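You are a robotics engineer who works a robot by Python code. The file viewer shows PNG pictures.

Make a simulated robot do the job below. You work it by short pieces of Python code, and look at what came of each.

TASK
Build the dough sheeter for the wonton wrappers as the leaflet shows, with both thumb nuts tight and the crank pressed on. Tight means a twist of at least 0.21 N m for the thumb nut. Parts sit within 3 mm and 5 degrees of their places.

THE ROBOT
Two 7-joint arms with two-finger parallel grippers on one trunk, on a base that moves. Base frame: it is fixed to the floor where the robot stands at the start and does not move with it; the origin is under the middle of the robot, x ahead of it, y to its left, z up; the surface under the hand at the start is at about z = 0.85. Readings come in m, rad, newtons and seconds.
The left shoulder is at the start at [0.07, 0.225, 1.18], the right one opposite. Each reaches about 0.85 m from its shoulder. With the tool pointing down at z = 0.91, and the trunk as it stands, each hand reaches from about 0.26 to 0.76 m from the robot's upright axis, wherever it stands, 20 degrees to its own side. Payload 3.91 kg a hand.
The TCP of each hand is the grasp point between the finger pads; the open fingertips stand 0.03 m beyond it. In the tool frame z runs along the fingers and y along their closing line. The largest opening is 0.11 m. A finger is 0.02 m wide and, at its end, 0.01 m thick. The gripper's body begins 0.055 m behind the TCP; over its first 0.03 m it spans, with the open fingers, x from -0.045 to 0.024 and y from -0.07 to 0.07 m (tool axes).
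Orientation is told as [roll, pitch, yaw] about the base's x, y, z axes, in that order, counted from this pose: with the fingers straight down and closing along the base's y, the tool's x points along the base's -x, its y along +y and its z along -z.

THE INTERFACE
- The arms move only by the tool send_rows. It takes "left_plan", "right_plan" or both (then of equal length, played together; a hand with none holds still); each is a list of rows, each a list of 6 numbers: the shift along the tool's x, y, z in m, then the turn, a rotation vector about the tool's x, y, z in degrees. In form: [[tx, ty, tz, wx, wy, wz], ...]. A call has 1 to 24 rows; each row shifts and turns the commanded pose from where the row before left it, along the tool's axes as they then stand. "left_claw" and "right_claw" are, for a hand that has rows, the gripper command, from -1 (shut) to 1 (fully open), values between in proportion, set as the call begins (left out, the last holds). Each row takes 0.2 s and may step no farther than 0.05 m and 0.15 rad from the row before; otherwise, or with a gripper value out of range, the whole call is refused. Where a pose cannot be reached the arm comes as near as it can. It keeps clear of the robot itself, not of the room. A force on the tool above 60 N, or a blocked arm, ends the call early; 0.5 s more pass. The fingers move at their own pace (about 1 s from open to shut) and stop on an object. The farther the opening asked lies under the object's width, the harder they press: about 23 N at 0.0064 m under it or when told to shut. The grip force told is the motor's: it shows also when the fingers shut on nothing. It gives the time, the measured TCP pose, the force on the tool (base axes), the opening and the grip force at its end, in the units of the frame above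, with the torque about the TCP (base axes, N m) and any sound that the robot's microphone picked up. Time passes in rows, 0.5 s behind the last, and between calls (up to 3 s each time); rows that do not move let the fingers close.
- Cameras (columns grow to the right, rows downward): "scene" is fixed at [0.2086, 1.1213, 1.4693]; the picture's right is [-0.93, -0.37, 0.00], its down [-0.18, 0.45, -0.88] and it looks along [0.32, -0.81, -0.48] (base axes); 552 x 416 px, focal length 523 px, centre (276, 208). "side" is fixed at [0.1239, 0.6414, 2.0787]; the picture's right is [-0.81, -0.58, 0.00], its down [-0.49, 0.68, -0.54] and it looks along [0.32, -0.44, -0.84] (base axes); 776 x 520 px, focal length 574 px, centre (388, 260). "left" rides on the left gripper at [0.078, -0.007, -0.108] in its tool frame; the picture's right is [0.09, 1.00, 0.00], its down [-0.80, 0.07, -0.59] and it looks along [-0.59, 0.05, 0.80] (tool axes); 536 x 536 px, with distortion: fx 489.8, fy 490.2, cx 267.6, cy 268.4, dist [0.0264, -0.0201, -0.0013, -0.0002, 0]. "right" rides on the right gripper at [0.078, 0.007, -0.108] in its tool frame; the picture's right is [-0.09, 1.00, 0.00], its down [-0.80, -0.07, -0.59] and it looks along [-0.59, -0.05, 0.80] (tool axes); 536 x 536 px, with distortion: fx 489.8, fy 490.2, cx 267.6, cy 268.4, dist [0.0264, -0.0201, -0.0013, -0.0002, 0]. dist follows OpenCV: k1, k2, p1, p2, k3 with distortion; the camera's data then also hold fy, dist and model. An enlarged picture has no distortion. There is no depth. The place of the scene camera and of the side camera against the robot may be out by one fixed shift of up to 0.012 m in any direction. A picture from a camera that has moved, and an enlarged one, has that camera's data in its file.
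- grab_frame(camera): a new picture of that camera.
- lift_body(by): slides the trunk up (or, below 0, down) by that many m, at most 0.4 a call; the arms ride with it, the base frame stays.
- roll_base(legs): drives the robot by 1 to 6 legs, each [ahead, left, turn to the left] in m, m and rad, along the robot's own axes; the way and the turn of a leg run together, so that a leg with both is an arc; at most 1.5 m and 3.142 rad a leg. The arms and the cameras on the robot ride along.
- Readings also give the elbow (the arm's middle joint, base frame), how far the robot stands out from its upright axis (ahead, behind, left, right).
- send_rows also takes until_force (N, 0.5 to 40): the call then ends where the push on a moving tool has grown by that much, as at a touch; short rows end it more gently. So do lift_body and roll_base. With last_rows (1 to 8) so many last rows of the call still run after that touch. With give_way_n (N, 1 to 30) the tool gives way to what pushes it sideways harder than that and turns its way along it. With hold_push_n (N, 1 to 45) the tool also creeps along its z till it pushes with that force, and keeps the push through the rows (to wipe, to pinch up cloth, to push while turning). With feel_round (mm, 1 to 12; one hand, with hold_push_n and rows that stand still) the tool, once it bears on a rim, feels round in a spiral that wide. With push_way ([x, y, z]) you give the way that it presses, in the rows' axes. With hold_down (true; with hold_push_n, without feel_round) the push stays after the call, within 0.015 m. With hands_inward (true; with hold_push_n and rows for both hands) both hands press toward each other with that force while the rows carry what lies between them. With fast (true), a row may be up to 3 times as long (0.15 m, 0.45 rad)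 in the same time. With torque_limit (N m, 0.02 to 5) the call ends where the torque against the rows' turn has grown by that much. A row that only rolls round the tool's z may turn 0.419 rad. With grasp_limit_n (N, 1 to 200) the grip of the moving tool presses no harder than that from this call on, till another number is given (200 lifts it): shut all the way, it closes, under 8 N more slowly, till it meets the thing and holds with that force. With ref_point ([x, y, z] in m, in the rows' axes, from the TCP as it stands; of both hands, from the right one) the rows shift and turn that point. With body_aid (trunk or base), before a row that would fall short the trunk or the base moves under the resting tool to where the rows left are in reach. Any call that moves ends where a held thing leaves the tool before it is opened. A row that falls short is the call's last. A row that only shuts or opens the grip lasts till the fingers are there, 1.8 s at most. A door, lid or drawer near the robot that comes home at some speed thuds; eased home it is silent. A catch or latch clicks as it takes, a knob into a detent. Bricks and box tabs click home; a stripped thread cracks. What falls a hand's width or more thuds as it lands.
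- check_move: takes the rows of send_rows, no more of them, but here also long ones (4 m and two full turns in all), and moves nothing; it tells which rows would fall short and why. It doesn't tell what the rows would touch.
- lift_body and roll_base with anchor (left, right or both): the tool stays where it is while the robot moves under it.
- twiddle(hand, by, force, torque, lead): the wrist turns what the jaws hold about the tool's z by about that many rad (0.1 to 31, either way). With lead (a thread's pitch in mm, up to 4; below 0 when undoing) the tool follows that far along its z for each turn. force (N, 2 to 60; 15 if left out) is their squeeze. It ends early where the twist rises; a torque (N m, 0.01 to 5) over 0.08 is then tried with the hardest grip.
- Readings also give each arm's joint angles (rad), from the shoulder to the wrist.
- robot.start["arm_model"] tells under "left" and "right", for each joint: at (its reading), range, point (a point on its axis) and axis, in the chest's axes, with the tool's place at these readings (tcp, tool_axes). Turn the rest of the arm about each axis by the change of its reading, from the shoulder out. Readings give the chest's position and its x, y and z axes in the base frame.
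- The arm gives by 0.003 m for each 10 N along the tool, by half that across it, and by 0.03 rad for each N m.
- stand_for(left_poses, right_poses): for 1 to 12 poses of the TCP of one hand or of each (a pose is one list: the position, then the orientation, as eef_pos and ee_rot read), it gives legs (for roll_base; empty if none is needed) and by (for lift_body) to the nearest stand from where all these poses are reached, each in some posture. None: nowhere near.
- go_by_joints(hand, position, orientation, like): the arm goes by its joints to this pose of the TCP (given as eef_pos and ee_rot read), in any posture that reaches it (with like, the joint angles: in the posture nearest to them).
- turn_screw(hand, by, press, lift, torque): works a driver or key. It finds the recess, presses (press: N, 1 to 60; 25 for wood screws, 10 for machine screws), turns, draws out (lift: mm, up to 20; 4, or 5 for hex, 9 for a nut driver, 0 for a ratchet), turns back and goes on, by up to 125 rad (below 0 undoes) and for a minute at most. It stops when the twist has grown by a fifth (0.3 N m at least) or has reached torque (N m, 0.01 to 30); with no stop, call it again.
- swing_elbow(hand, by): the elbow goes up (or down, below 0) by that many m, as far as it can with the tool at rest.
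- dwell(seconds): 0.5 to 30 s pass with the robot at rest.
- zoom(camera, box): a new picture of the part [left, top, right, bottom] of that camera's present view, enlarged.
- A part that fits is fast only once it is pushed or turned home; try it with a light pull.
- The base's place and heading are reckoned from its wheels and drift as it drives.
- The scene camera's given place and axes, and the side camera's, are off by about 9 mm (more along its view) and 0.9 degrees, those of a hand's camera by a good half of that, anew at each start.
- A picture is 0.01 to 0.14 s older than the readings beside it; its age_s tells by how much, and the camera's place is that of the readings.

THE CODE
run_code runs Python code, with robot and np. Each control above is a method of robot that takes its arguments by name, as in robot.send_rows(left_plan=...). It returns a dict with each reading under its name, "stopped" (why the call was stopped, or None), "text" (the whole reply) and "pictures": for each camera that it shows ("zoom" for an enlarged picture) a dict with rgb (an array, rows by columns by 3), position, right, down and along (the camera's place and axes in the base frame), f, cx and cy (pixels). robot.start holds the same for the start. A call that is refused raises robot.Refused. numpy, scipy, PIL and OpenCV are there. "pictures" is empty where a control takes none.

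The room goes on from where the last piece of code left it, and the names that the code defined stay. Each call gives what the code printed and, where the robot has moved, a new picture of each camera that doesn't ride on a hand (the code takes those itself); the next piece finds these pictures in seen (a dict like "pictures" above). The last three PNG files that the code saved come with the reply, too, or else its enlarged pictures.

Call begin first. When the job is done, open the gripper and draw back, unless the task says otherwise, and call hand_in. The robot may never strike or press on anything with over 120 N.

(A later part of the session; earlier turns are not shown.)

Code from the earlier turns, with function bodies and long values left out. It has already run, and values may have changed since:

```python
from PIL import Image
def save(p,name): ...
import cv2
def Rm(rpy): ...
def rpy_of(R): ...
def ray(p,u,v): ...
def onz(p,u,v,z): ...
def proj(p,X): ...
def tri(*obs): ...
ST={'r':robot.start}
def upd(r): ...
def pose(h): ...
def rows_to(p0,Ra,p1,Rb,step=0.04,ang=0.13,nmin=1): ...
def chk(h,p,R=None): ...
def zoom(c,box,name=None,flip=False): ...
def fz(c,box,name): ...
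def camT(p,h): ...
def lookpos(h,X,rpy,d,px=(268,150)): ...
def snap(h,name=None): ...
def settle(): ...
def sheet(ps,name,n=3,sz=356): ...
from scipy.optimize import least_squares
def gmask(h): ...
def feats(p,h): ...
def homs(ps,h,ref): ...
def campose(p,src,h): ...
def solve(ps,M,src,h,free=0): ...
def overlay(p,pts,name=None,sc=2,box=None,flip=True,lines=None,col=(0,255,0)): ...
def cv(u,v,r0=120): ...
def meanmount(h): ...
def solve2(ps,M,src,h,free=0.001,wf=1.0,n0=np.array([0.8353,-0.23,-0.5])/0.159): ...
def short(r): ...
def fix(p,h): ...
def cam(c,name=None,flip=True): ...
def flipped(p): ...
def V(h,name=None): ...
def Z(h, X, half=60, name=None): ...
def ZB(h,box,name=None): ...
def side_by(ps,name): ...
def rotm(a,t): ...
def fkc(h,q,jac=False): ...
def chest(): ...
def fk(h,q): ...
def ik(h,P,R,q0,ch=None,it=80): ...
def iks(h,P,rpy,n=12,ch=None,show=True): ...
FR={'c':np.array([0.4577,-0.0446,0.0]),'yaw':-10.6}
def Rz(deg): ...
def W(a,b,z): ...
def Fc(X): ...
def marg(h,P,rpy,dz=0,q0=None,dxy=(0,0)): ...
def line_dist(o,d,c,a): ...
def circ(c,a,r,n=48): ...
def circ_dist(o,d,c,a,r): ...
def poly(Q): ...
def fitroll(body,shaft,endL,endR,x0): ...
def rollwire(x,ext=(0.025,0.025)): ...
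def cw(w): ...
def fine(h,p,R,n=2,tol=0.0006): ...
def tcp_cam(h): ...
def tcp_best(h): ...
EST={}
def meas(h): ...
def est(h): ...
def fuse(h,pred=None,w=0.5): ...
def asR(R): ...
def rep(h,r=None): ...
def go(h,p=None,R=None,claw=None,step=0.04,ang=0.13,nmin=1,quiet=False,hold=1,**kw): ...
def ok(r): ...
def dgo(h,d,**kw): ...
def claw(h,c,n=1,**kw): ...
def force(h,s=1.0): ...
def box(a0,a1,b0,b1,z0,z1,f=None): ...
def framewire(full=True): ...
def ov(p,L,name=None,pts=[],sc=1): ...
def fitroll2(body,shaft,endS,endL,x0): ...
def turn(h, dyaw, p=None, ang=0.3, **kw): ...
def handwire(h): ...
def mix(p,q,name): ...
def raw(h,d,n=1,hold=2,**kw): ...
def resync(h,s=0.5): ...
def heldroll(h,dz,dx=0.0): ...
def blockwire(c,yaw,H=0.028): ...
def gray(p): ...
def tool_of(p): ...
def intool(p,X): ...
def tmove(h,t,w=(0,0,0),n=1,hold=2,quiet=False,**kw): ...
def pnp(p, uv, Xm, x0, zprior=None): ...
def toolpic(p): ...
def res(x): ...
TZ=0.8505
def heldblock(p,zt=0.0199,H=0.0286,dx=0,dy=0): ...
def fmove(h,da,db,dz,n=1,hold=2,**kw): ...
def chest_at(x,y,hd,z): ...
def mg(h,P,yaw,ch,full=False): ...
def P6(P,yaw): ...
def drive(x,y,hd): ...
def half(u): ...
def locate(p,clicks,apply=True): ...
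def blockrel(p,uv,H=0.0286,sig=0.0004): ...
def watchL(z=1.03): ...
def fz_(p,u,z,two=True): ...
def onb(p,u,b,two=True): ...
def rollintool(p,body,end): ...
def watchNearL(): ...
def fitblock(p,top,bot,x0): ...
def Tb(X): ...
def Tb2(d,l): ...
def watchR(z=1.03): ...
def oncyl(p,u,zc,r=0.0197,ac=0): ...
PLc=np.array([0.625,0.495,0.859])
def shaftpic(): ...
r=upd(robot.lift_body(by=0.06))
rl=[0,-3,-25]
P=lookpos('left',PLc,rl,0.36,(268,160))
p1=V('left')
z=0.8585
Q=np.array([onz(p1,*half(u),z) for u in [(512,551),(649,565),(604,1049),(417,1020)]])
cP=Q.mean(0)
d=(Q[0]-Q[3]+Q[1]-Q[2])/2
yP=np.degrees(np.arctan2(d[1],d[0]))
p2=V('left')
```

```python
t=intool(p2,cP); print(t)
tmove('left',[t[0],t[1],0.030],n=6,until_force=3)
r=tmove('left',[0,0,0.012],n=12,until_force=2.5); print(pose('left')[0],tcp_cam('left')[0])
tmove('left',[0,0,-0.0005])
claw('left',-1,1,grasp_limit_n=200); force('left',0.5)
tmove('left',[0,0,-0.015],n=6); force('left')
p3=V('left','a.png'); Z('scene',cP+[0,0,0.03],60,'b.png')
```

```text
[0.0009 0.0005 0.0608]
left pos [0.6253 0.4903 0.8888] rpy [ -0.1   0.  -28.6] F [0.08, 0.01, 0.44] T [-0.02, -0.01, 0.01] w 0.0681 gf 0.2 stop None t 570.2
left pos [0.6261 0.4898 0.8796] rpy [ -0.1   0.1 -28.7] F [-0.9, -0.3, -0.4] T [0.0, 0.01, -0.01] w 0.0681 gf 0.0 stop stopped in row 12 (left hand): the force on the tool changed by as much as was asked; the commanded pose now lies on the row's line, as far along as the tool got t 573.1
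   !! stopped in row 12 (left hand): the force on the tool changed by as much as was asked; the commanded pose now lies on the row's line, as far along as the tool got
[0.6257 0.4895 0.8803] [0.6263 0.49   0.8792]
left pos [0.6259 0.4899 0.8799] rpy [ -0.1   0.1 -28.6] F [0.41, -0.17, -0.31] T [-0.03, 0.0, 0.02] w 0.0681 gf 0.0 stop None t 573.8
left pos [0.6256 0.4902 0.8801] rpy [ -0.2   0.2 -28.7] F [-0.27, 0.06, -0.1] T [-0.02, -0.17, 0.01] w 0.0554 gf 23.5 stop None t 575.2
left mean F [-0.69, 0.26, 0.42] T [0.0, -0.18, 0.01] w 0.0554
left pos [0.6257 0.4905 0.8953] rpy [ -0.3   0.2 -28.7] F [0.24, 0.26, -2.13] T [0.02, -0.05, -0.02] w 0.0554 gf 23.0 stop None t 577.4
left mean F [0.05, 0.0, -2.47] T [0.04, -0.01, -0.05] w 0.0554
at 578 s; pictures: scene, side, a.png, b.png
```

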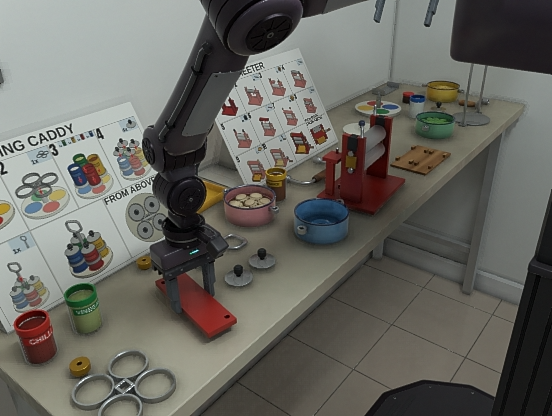

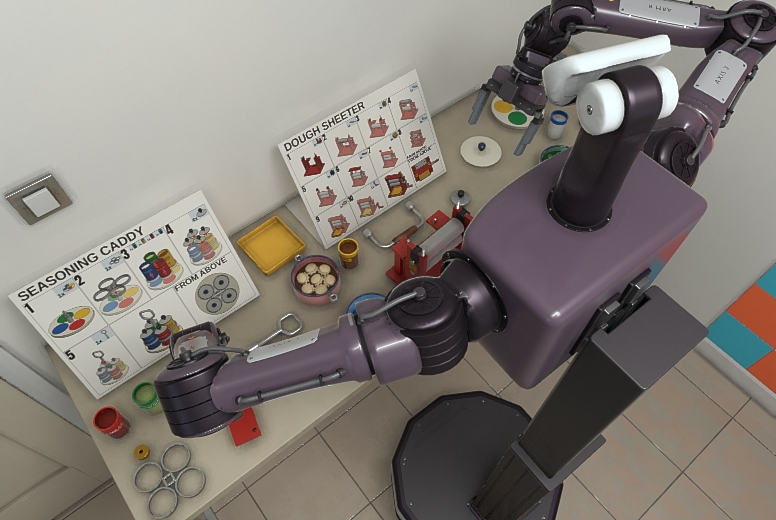

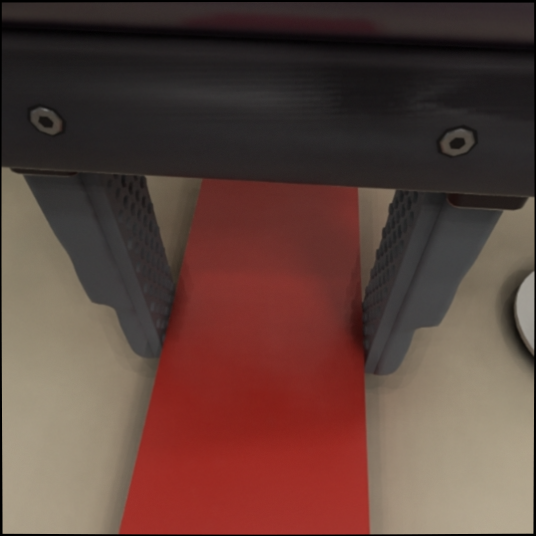

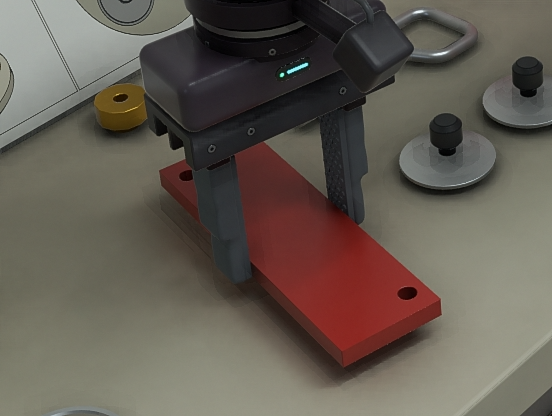

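```python
r=go('left',[0.62,0.46,1.02],[0,0,-35],step=0.008)
if ok(r): r=go('left',[0.57,0.28,1.11],[0,0,-70],step=0.008,ang=0.04)
RP=[0,0,FR['yaw']-90]
chk('left',W(0,0,1.11),RP); chk('left',W(0,0,1.055),RP)
mix(p3,V('left'),'a.png')
```

```text
left pos [0.62   0.4601 1.0194] rpy [  0.1  -0.1 -35. ] F [-0.4, 0.5, -2.4] T [0.0, -0.02, -0.03] w 0.0554 gf 22.4 stop None t 582.2
left pos [0.5691 0.2794 1.11  ] rpy [ -0.1   0.1 -69.9] F [0.6, 0.2, -3.1] T [-0.06, -0.04, 0.0] w 0.0554 gf 23.0 stop None t 589.2
every row is in reach
every row is in reach
at 589 s; pictures: scene, side, a.png
```

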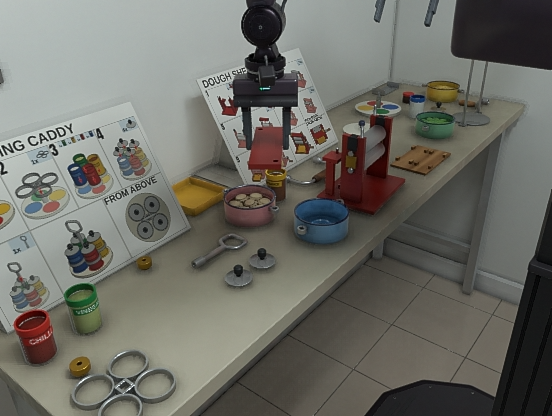

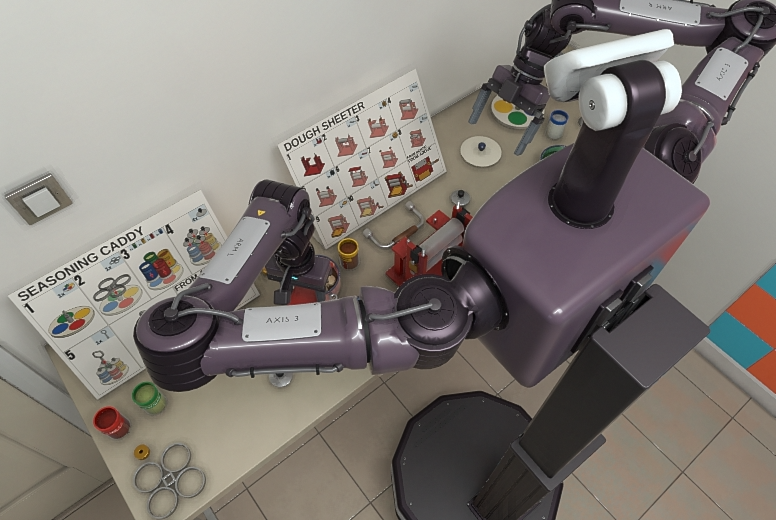

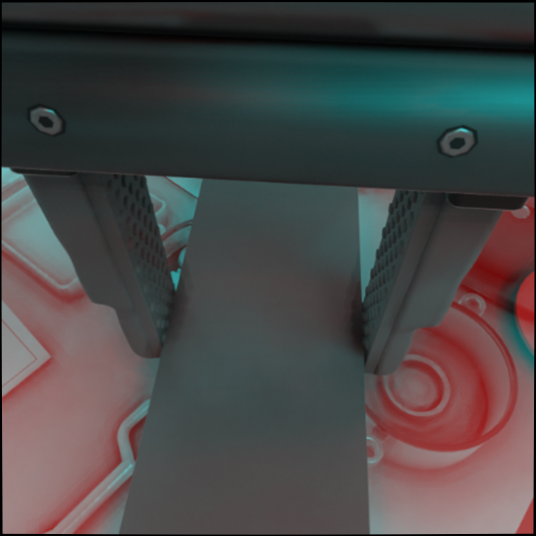

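```python
rr=[0,-28,FR['yaw']+90]; P=lookpos('right',W(0.01,-0.076,1.05),rr,0.30,(268,190)); print(Fc(P),marg('right',P,rr)); go('right',P,rr,step=0.02)
r=go('left',W(0,0,1.11),RP,step=0.008,ang=0.04)
if ok(r): r=go('left',W(0,0,1.088),RP,step=0.004,until_force=2.5)
p4=V('left'); ov(p4,framewire(False),'a.png',sc=2)
p5=Z('right',W(0.0,-0.076,1.05),75); ov(p5,framewire(False),'b.png',sc=2)
```

```text
[ 0.0052 -0.2028  1.1621] 0.22
right pos [ 0.4217 -0.2501  1.1617] rpy [ -0.1 -28.1  79.1] F [0.0, -0.1, 0.7] T [0.01, -0.02, 0.04] w 0.1099 gf 0.1 stop None t 591.3
left pos [ 0.4529 -0.0496  1.111 ] rpy [   0.1   -0.  -101.1] F [-0.3, 0.4, -2.7] T [-0.02, -0.01, 0.05] w 0.0554 gf 22.8 stop None t 601.9
left pos [ 0.4557 -0.0504  1.0879] rpy [   0.1    0.  -101. ] F [-1.6, -0.5, -3.3] T [-0.02, 0.02, 0.01] w 0.0554 gf 23.5 stop None t 603.5
at 603 s; pictures: scene, side, a.png, b.png
```

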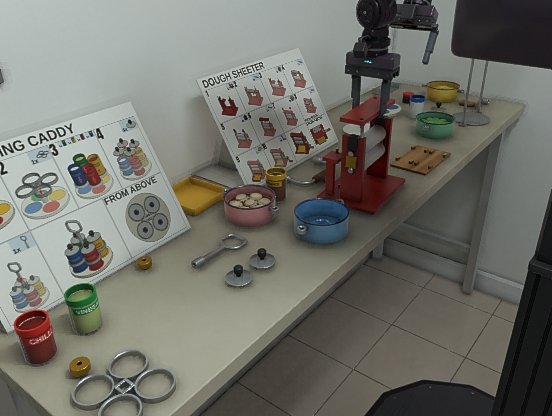

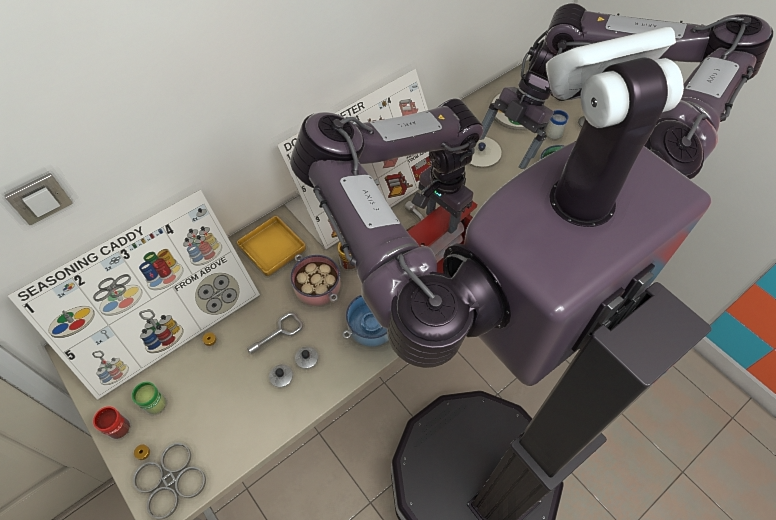

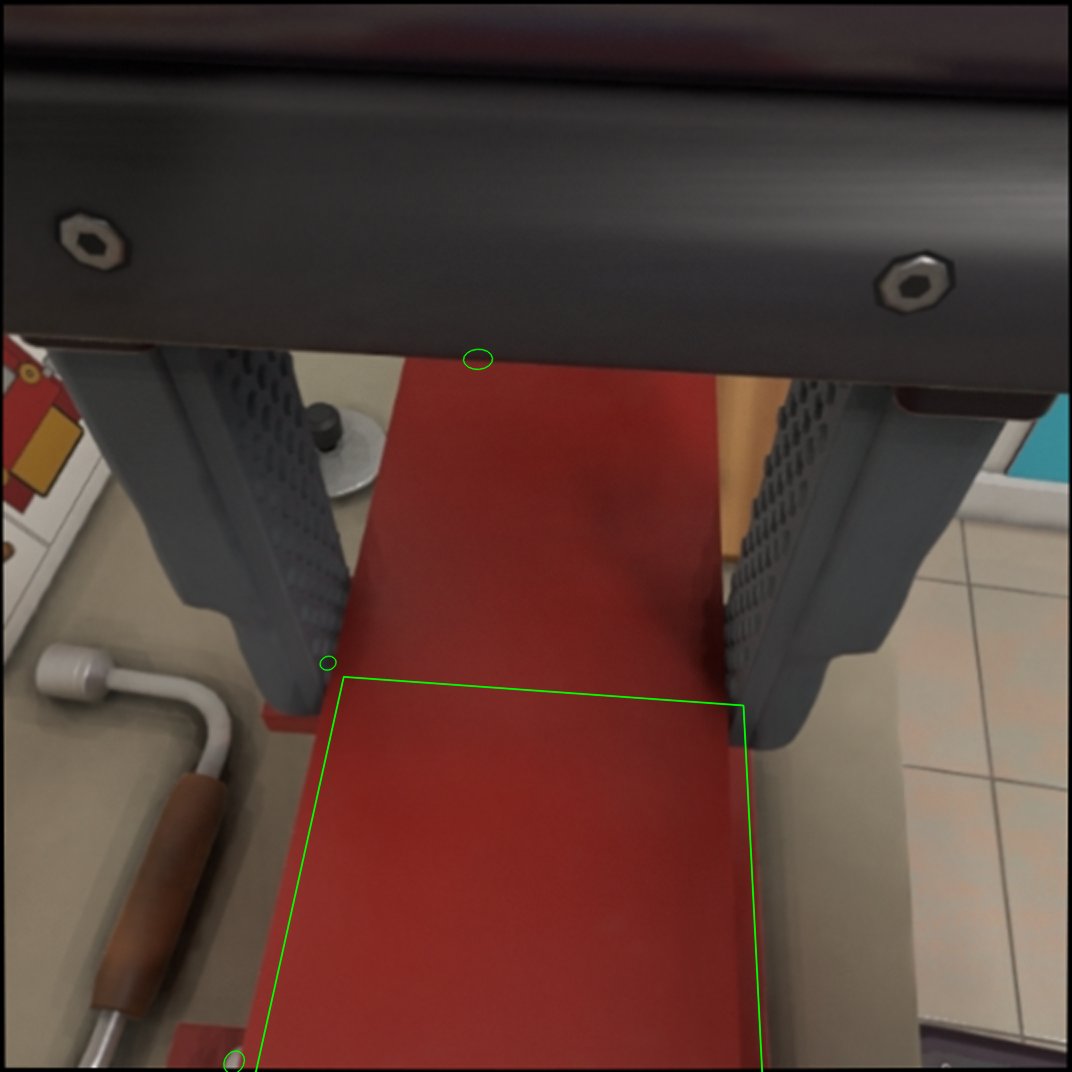

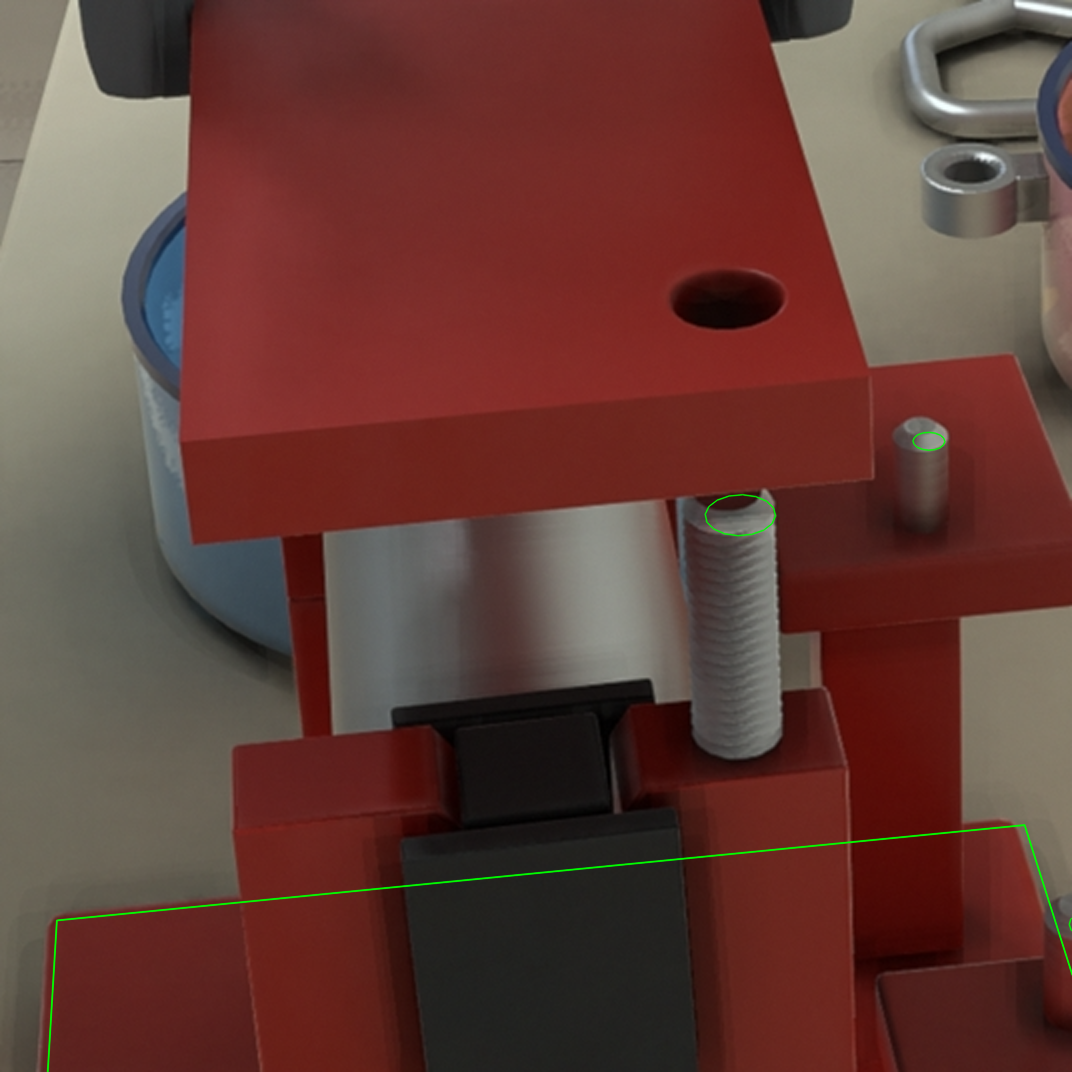

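```python
def res(x):
    f=lambda a,b,z:W(x[0]+a,x[1]+b,x[2]+z)
    return np.concatenate([proj(p5,f(*m))-half(u) for m,u in [((-0.028,-0.09,0),(181,442)),((0.028,-0.09,0),(869,376)),((-0.028,-0.09,-x[3]),(192,544)),((0.028,-0.09,-x[3]),(874,477)),((0.018,-0.0763,0),(728,298))]])
s=least_squares(res,[0,0,1.066,0.008],x_scale=0.001); print(s.x,s.fun.round(1))
def res2(x):
    f=lambda a,b,z:W(x[0]+a,x[1]+b,x[2]+z)
    return np.concatenate([proj(p5,f(*m))-half(u) for m,u in [((-0.0267,-0.0823,0),(234,827)),((0.0267,-0.0823,0),(848,768)),((-0.0267,-0.0703,0),(233,746)),((0.0267,-0.0703,0),(827,688))]])
s2=least_squares(res2,[0,0,1.0255],x_scale=0.001); print(s2.x,s2.fun.round(1))
print(fz_(p5,(728,298),est('left')[0][2]-0.0296+0.009),fz_(p5,(737,735),1.0255))
pp=zoom('scene',[338,104,378,140]); ov(pp,[],'a.png',sc=2)
```

```text
[0.     0.0051 1.0683 0.0099] [-0.3 -1.   1.2  0.2  0.2 -0.8 -0.4  0.8 -0.7  0.8]
[-0.0008  0.0005  1.0261] [ 0.1  1.8 -0.1  1.3  0.3 -1.8 -0.4 -1.4]
[ 0.0184 -0.0693  1.0673] [ 0.0171 -0.0748  1.0255]
at 603 s; pictures: a.png
```

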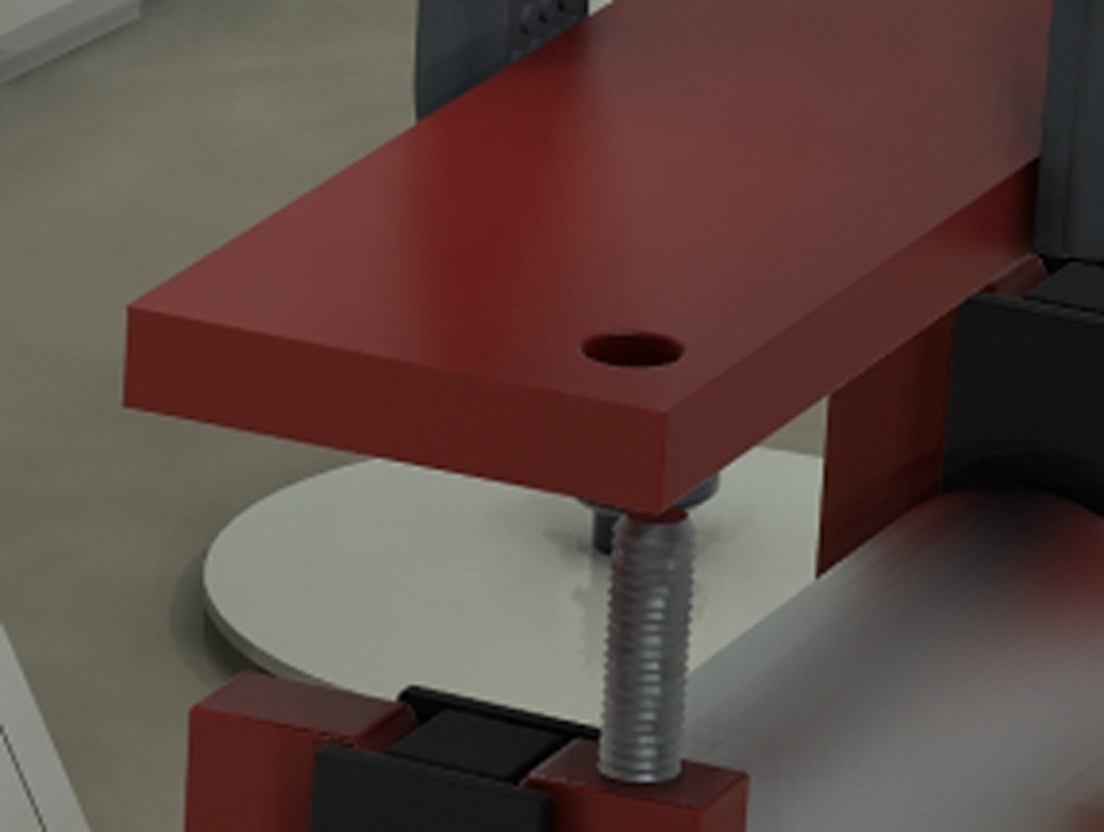

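```python
rr=[0,-22,FR['yaw']+170]; P=lookpos('right',W(0.018,-0.076,1.05),rr,0.33,(268,190)); print(P,Fc(P),marg('right',P,rr))
nL=np.array([0.835,-0.232,-0.499]); R_=Rm(np.radians(rr)); print('cam to leaflet',0.159-nL@(P+R_@[0.11,0,-0.13]))
mid=W(0.10,-0.20,1.20); chk('right',mid,[0,-25,FR['yaw']+130])
```

```text
[ 0.5841 -0.1833  1.1943] [ 0.1519 -0.1057  1.1943] 0.0
cam to leaflet 0.13429927933839503
every row is in reach
at 603 s; pictures: scene, side
```

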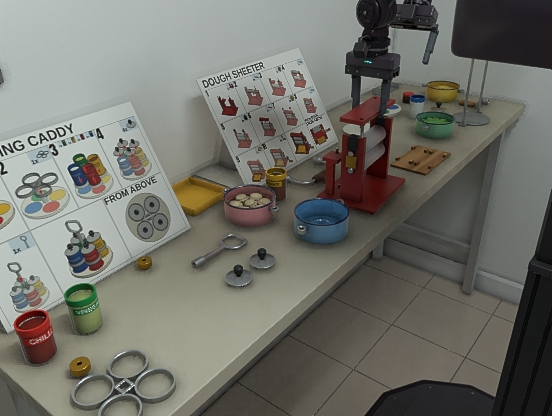

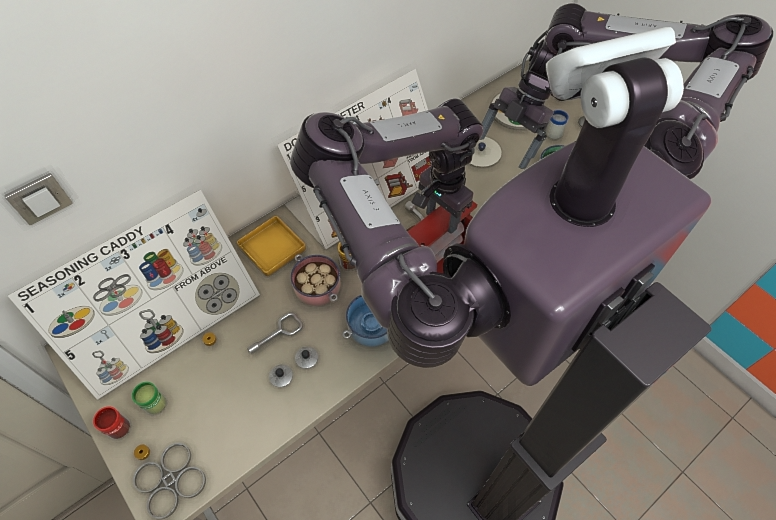

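```python
rr=[0,-22,FR['yaw']+150]; P=lookpos('right',W(0.018,-0.076,1.05),rr,0.33,(268,190)); print(P,Fc(P),marg('right',P,rr))
go('right',mid,[0,-25,FR['yaw']+130],step=0.02,ang=0.1); go('right',P,rr,step=0.015,ang=0.08)
p6=Z('right',W(0.018,-0.076,1.05),50); ov(p6,[],'a.png',sc=2)
```

```text
[ 0.5578 -0.223   1.1943] [ 0.1337 -0.1498  1.1943] 0.1
right pos [ 0.5144 -0.2662  1.1994] rpy [  0.  -25.  118.9] F [0.0, -1.1, -0.1] T [0.02, 0.0, 0.02] w 0.1099 gf 0.2 stop None t 606.2
right pos [ 0.5577 -0.2229  1.1947] rpy [ -0.  -22.1 139.2] F [0.1, 0.0, -0.5] T [-0.03, -0.01, -0.02] w 0.1099 gf 0.1 stop None t 607.8
at 608 s; pictures: scene, side, a.png
```

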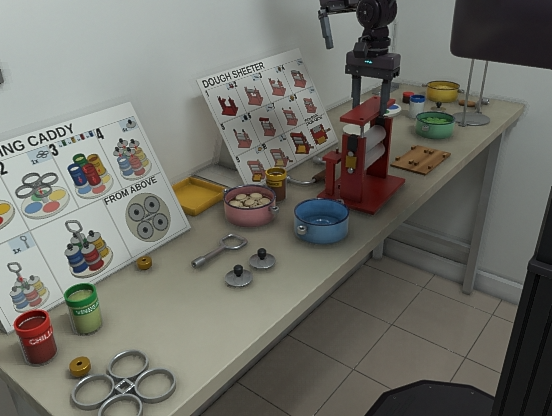

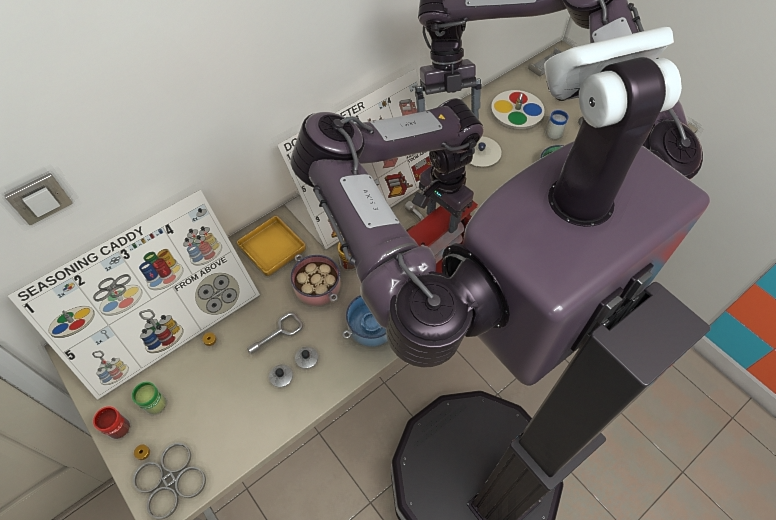

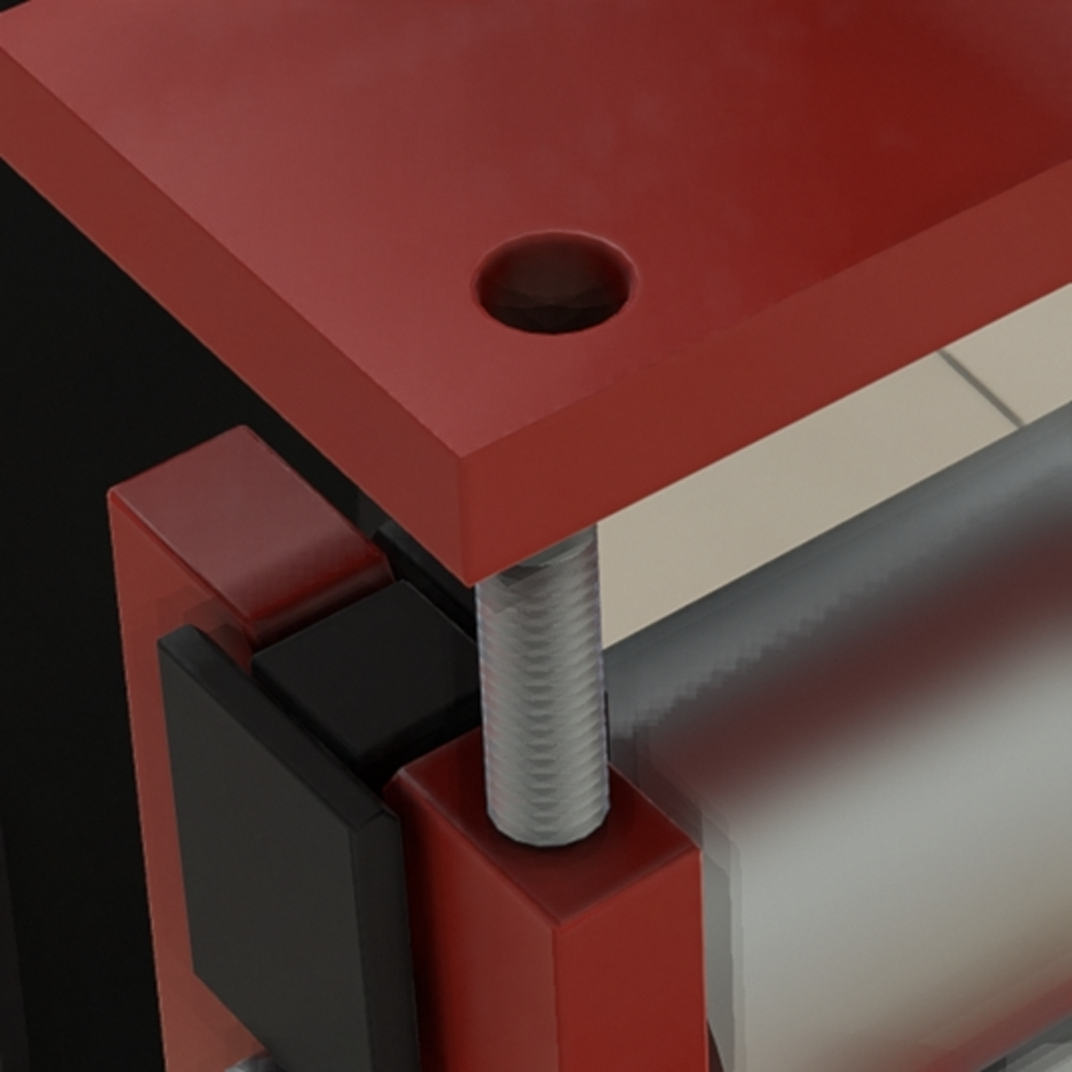

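```python
hR=Fc(tri((p5,*half((728,298))),(p6,*half((555,283))))[0]); sR=Fc(tri((p5,*half((737,735))),(p6,*half((548,808))))[0]); print(hR,sR,hR-sR)
P_,R_=est('left'); d=Rz(FR['yaw'])@np.array([-0.0014,-0.0021,-0.002])
tmove('left',R_.T@d,[0,0,-0.55],n=2)
p6=Z('right',W(0.018,-0.076,1.05),50); pp=zoom('scene',[338,104,378,140])
Image.fromarray(np.hstack([cv2.resize(np.asarray(p6['rgb']).astype(np.uint8),(832,832),interpolation=cv2.INTER_CUBIC),cv2.resize(np.asarray(pp['rgb']).astype(np.uint8),None,fx=2,fy=2,interpolation=cv2.INTER_CUBIC)[:,300:900]])).save('a.png')
```

```text
[ 0.0182 -0.073   1.069 ] [ 0.0172 -0.0746  1.0252] [0.001  0.0016 0.0439]
left pos [ 0.454  -0.053   1.0859] rpy [   0.1    0.  -100.6] F [-0.31, -0.11, -2.39] T [0.02, 0.01, -0.02] w 0.0554 gf 23.0 stop None t 608.6
at 609 s; pictures: scene, side, a.png
```

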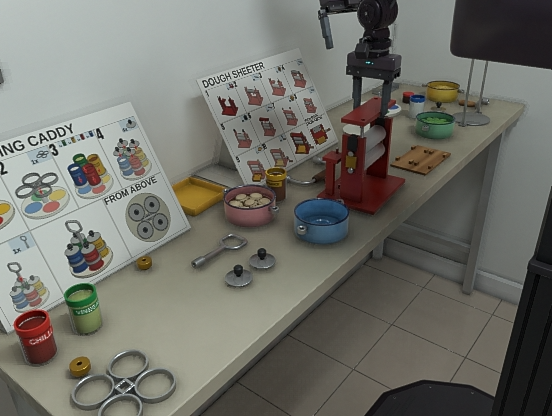

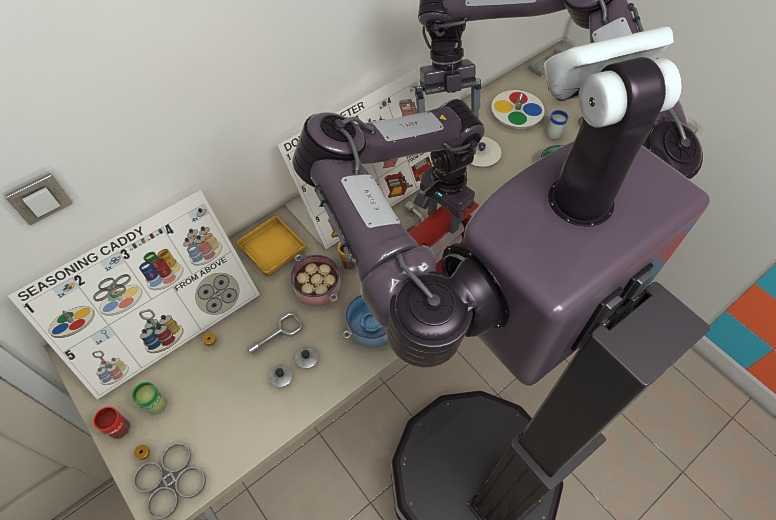

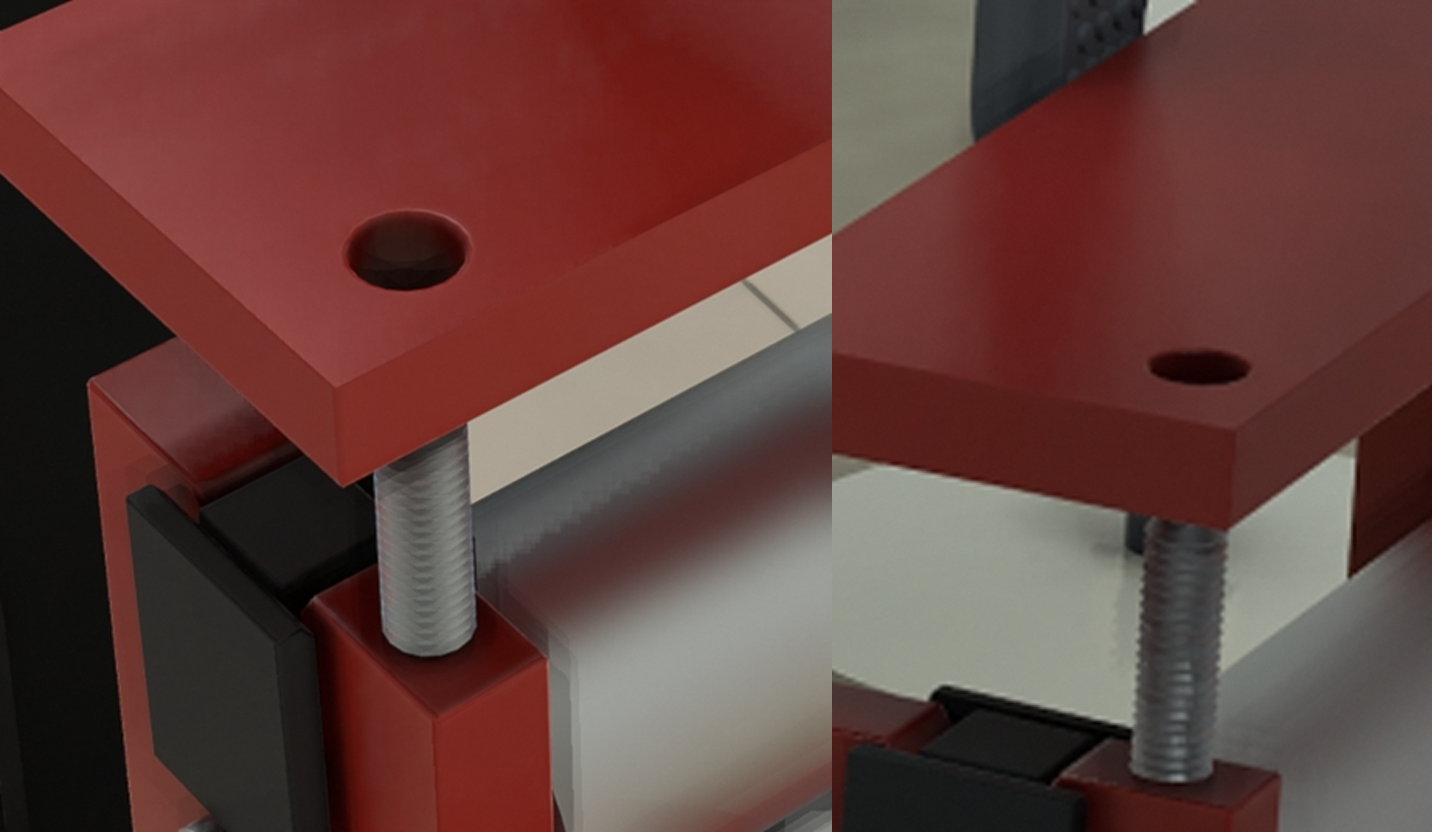

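```python
fmove('left',0.0002,0.0003,0)
r=fmove('left',0,0,-0.014,n=14,until_force=3)
if ok(r): r=fmove('left',0,0,-0.022,n=18,until_force=4)
force('left')
p6=Z('right',W(0.018,-0.076,1.04),50,'a.png'); pp=zoom('scene',[338,114,378,150],'b.png')
```

```text
left pos [ 0.4542 -0.0532  1.086 ] rpy [   0.1    0.  -100.7] F [-0.02, 0.21, -2.85] T [-0.03, -0.02, -0.03] w 0.0554 gf 22.7 stop None t 609.3
left pos [ 0.4545 -0.053   1.072 ] rpy [   0.1    0.  -100.6] F [-0.17, -0.02, -2.45] T [-0.01, 0.03, 0.03] w 0.0554 gf 22.8 stop None t 612.7
left pos [ 0.4546 -0.0525  1.0555] rpy [   0.1    0.  -100.6] F [0.4, 0.8, -3.0] T [0.0, -0.02, -0.04] w 0.0554 gf 22.8 stop stopped in row 16 (left hand): the force on the tool changed by as much as was asked; the commanded pose now lies on the row's line, as far along as the tool got t 616.5
   !! stopped in row 16 (left hand): the force on the tool changed by as much as was asked; the commanded pose now lies on the row's line, as far along as the tool got
left mean F [0.06, -0.06, -2.13] T [-0.08, 0.1, -0.02] w 0.0554
at 618 s; pictures: scene, side, a.png, b.png
```

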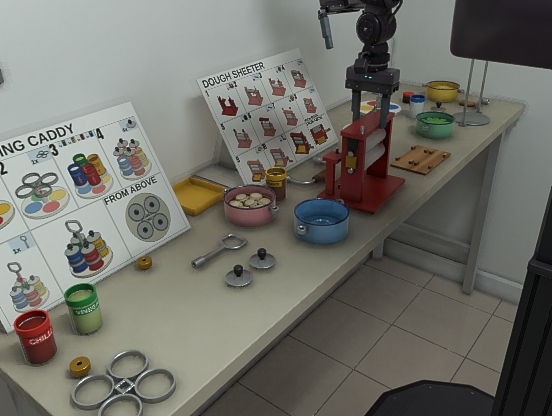

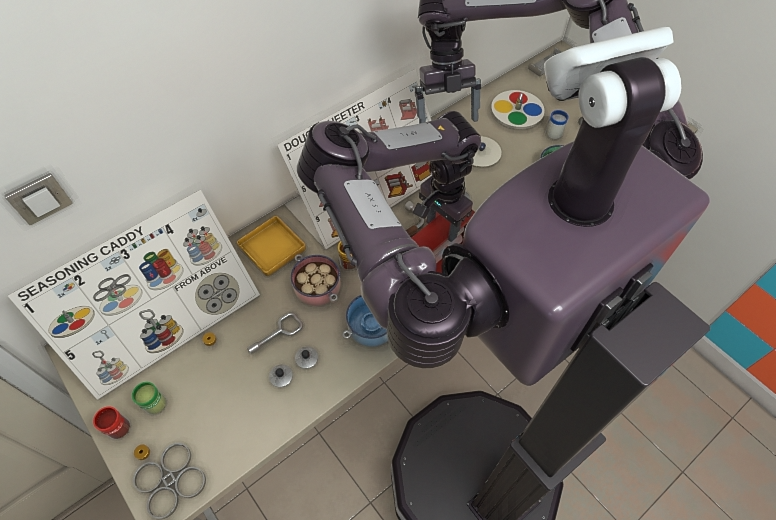

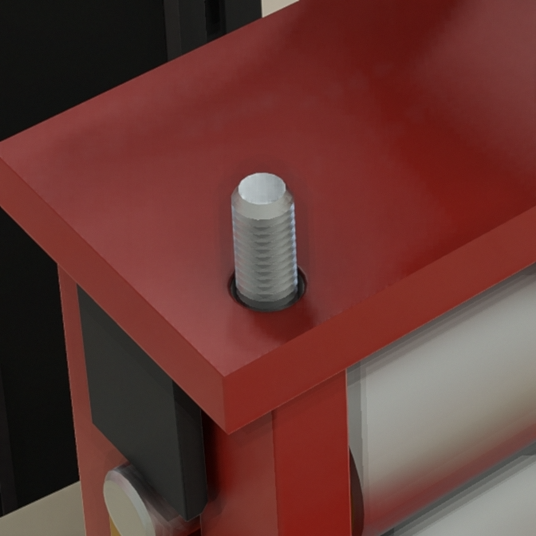

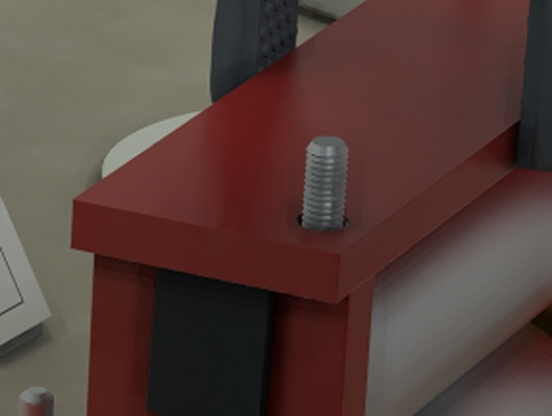

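```python
fmove('left',0,0,-0.0006,quiet=True)
claw('left',cw(0.07),2)
r=fmove('left',0,0,0.05,n=6,until_force=4)
go('left',[0.56,0.22,1.16],[0,0,-70],step=0.025)
go('right',W(0.02,-0.2,1.20),[0,-25,FR['yaw']+100],step=0.025,ang=0.1)
N1=onz(p1,*half((581,399)),0.868); print(N1)
rl=[0,0,-15]; P=lookpos('left',N1,rl,0.24,(268,170)); print(P,marg('left',P,rl))
go('left',P+[-0.05,-0.02,0.10],rl,step=0.025,claw=cw(0.05)); go('left',P,rl,step=0.02)
n1=Z('left',N1,55,'a.png'); ns=zoom('scene',[128,251,160,275],'b.png')
```

```text
left pos [ 0.4544 -0.0529  1.0544] rpy [   0.     0.1 -100.6] F [-0.01, -0.05, 0.2] T [0.03, -0.02, 0.0] w 0.0697 gf 0.0 stop None t 619.2
left pos [ 0.4543 -0.0534  1.105 ] rpy [   0.     0.1 -100.6] F [-0.27, 0.12, 0.07] T [-0.01, 0.03, 0.04] w 0.0697 gf 0.0 stop None t 621.7
left pos [0.5591 0.2204 1.1598] rpy [  0.1  -0.2 -70. ] F [-0.1, -0.8, 0.0] T [-0.02, -0.03, -0.02] w 0.0697 gf 0.1 stop None t 625.2
right pos [ 0.4361 -0.2506  1.2003] rpy [  0.1 -25.1  89. ] F [0.6, 0.2, 0.4] T [-0.03, 0.01, 0.0] w 0.1099 gf 0.0 stop None t 628.3
[0.7834 0.4151 0.868 ]
[0.7601 0.4191 0.9773] 0.37
left pos [0.711  0.3992 1.0769] rpy [  0.1   0.1 -15. ] F [-0.3, 0.0, 0.2] T [0.01, 0.02, 0.02] w 0.0499 gf 0.0 stop None t 630.9
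left pos [0.7599 0.4194 0.9771] rpy [  0.1  -0.  -15.1] F [-0.3, -0.7, -0.2] T [0.02, 0.01, 0.01] w 0.0499 gf 0.1 stop None t 632.7
at 633 s; pictures: scene, side, a.png, b.png
```

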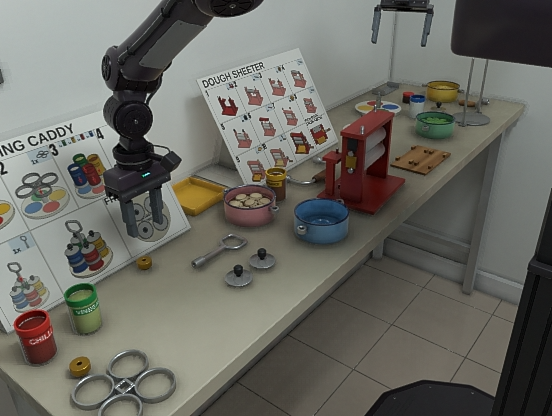

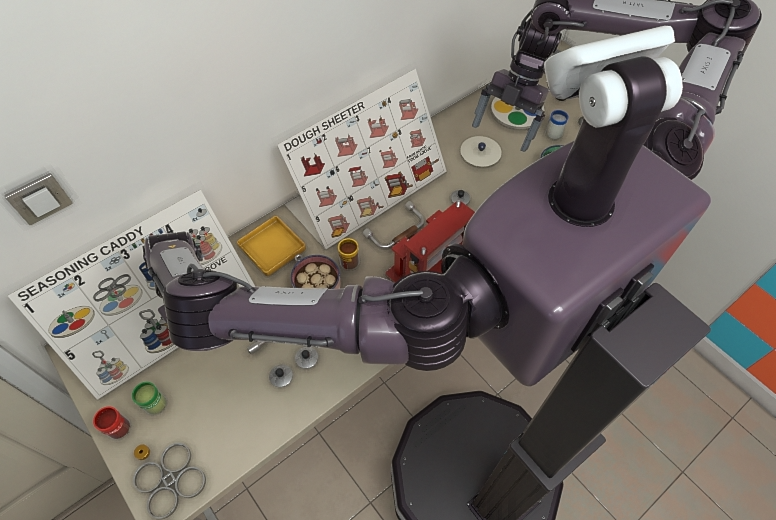

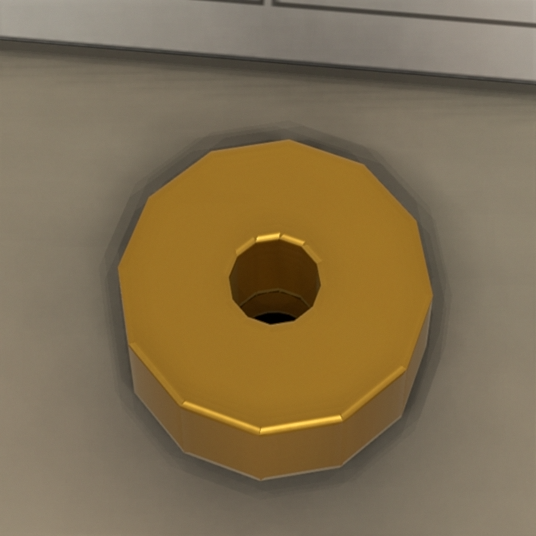

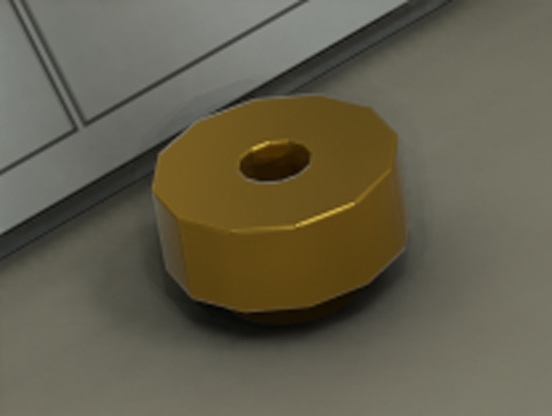

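```python
ZN=TZ+0.018
def nutfit(p,vs,z=ZN):
    Q=np.array([onz(p,*u,z) for u in vs]); A_=np.c_[2*Q[:,:2],np.ones(len(Q))]; s=np.linalg.lstsq(A_,(Q[:,:2]**2).sum(1),rcond=None)[0]
    c=np.r_[s[:2],z]; ang=np.angle(np.exp(12j*np.arctan2(Q[:,1]-c[1],Q[:,0]-c[0])).mean())/12
    print('nut',c,'R',np.linalg.norm(Q-c,axis=1).round(4),'vertex angle',np.degrees(ang)); return c,np.degrees(ang)
cN,aN=nutfit(n1,[(289,140),(364,165),(416,220),(433,294),(405,368),(341,418),(260,430),(184,403),(129,345),(118,270),(148,199),(210,152)])
yN=aN+15; yN=yN-30*np.round((yN+15)/30); print(yN)
def nutwire(c,ang,R=0.015):
    Q=[np.array(c)+Rz(ang+30*i)@[R,0,0] for i in range(13)]; return poly(Q)+poly(circ(c,[0,0,1],0.0043,12))
go('left',cN+[0,0,0.07],[0,0,yN],claw=cw(0.04),step=0.015); go('left',cN+[0,0,0.04],[0,0,yN],step=0.005,until_force=3)
n2=Z('left',cN,75); ov(n2,nutwire(cN,aN),'a.png')
```

```text
nut [0.7815 0.4143 0.8685] R [0.0147 0.0148 0.0149 0.015  0.0148 0.0148 0.0147 0.0147 0.015  0.0149 0.0148 0.0148] vertex angle 14.334579295877862
-0.6654207041221376
left pos [0.7816 0.4144 0.9382] rpy [-0.2  0.2 -0.5] F [0.3, -0.4, 0.9] T [-0.02, -0.01, 0.01] w 0.0397 gf 0.1 stop None t 633.9
left pos [0.7815 0.4147 0.9079] rpy [-0.1 -0.1 -0.6] F [-0.2, -0.6, 0.2] T [0.01, -0.02, -0.02] w 0.0397 gf 0.0 stop None t 636.0
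at 636 s; pictures: scene, side, a.png
```

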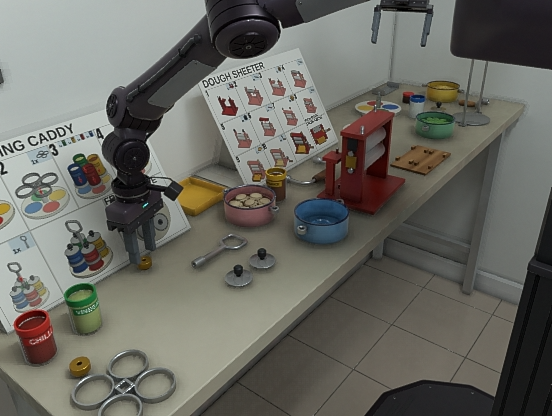

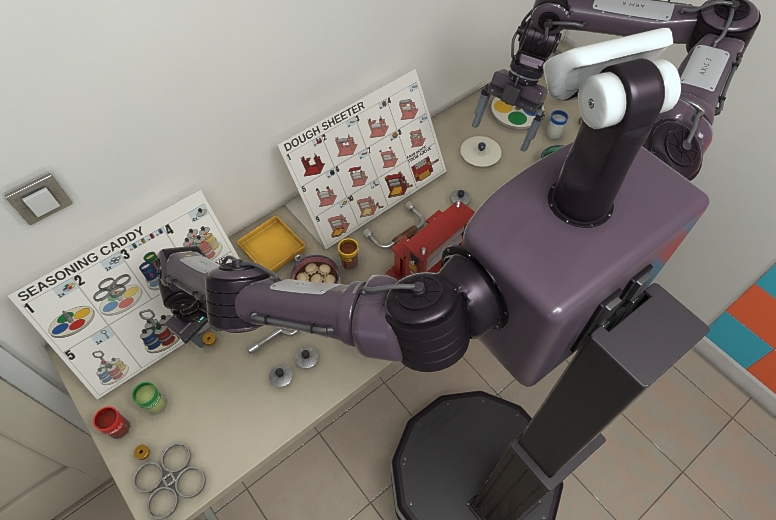

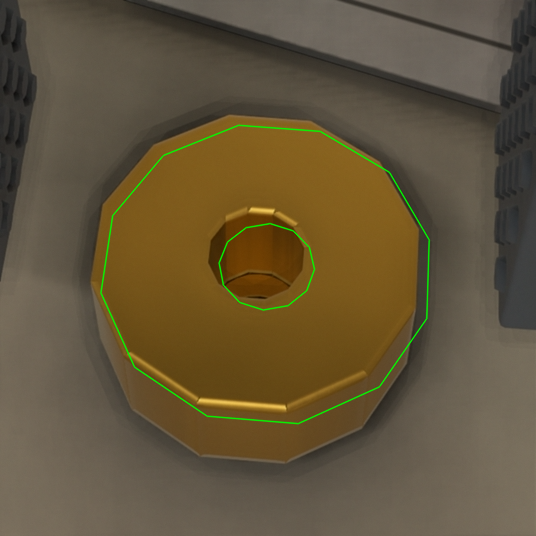

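```python
cN,aN=nutfit(n2,[(229,114),(310,121),(380,162),(419,229),(415,307),(367,373),(286,409),(198,401),(127,352),(91,281),(102,205),(153,146)])
t=intool(n2,cN); print(t)
tmove('left',[t[0],t[1],0.018],n=5,until_force=3)
r=tmove('left',[0,0,0.014],n=12,until_force=2.5); print(pose('left')[0],tcp_cam('left')[0])
n3=ZB('left',[200,235,360,395]); ov(n3,[],'a.png',sc=2)
```

```text
nut [0.7827 0.4153 0.8685] R [0.015  0.0148 0.0149 0.015  0.015  0.0149 0.015  0.0149 0.0148 0.0151 0.0151 0.0149] vertex angle 14.296229400887944
[-0.0006  0.0001  0.0394]
left pos [0.7819 0.4143 0.8897] rpy [-0.1 -0.1 -0.7] F [0.2, 0.0, 0.25] T [0.01, 0.03, 0.02] w 0.0397 gf 0.0 stop None t 637.6
left pos [0.7834 0.4151 0.8791] rpy [-0.2 -0.1 -0.6] F [0.0, -0.2, -0.5] T [-0.04, 0.0, 0.0] w 0.0397 gf 0.0 stop stopped in row 11 (left hand): the force on the tool changed by as much as was asked; the commanded pose now lies on the row's line, as far along as the tool got t 640.4
   !! stopped in row 11 (left hand): the force on the tool changed by as much as was asked; the commanded pose now lies on the row's line, as far along as the tool got
[0.7837 0.415  0.8793] [0.7832 0.4152 0.879 ]
at 640 s; pictures: scene, side, a.png
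```

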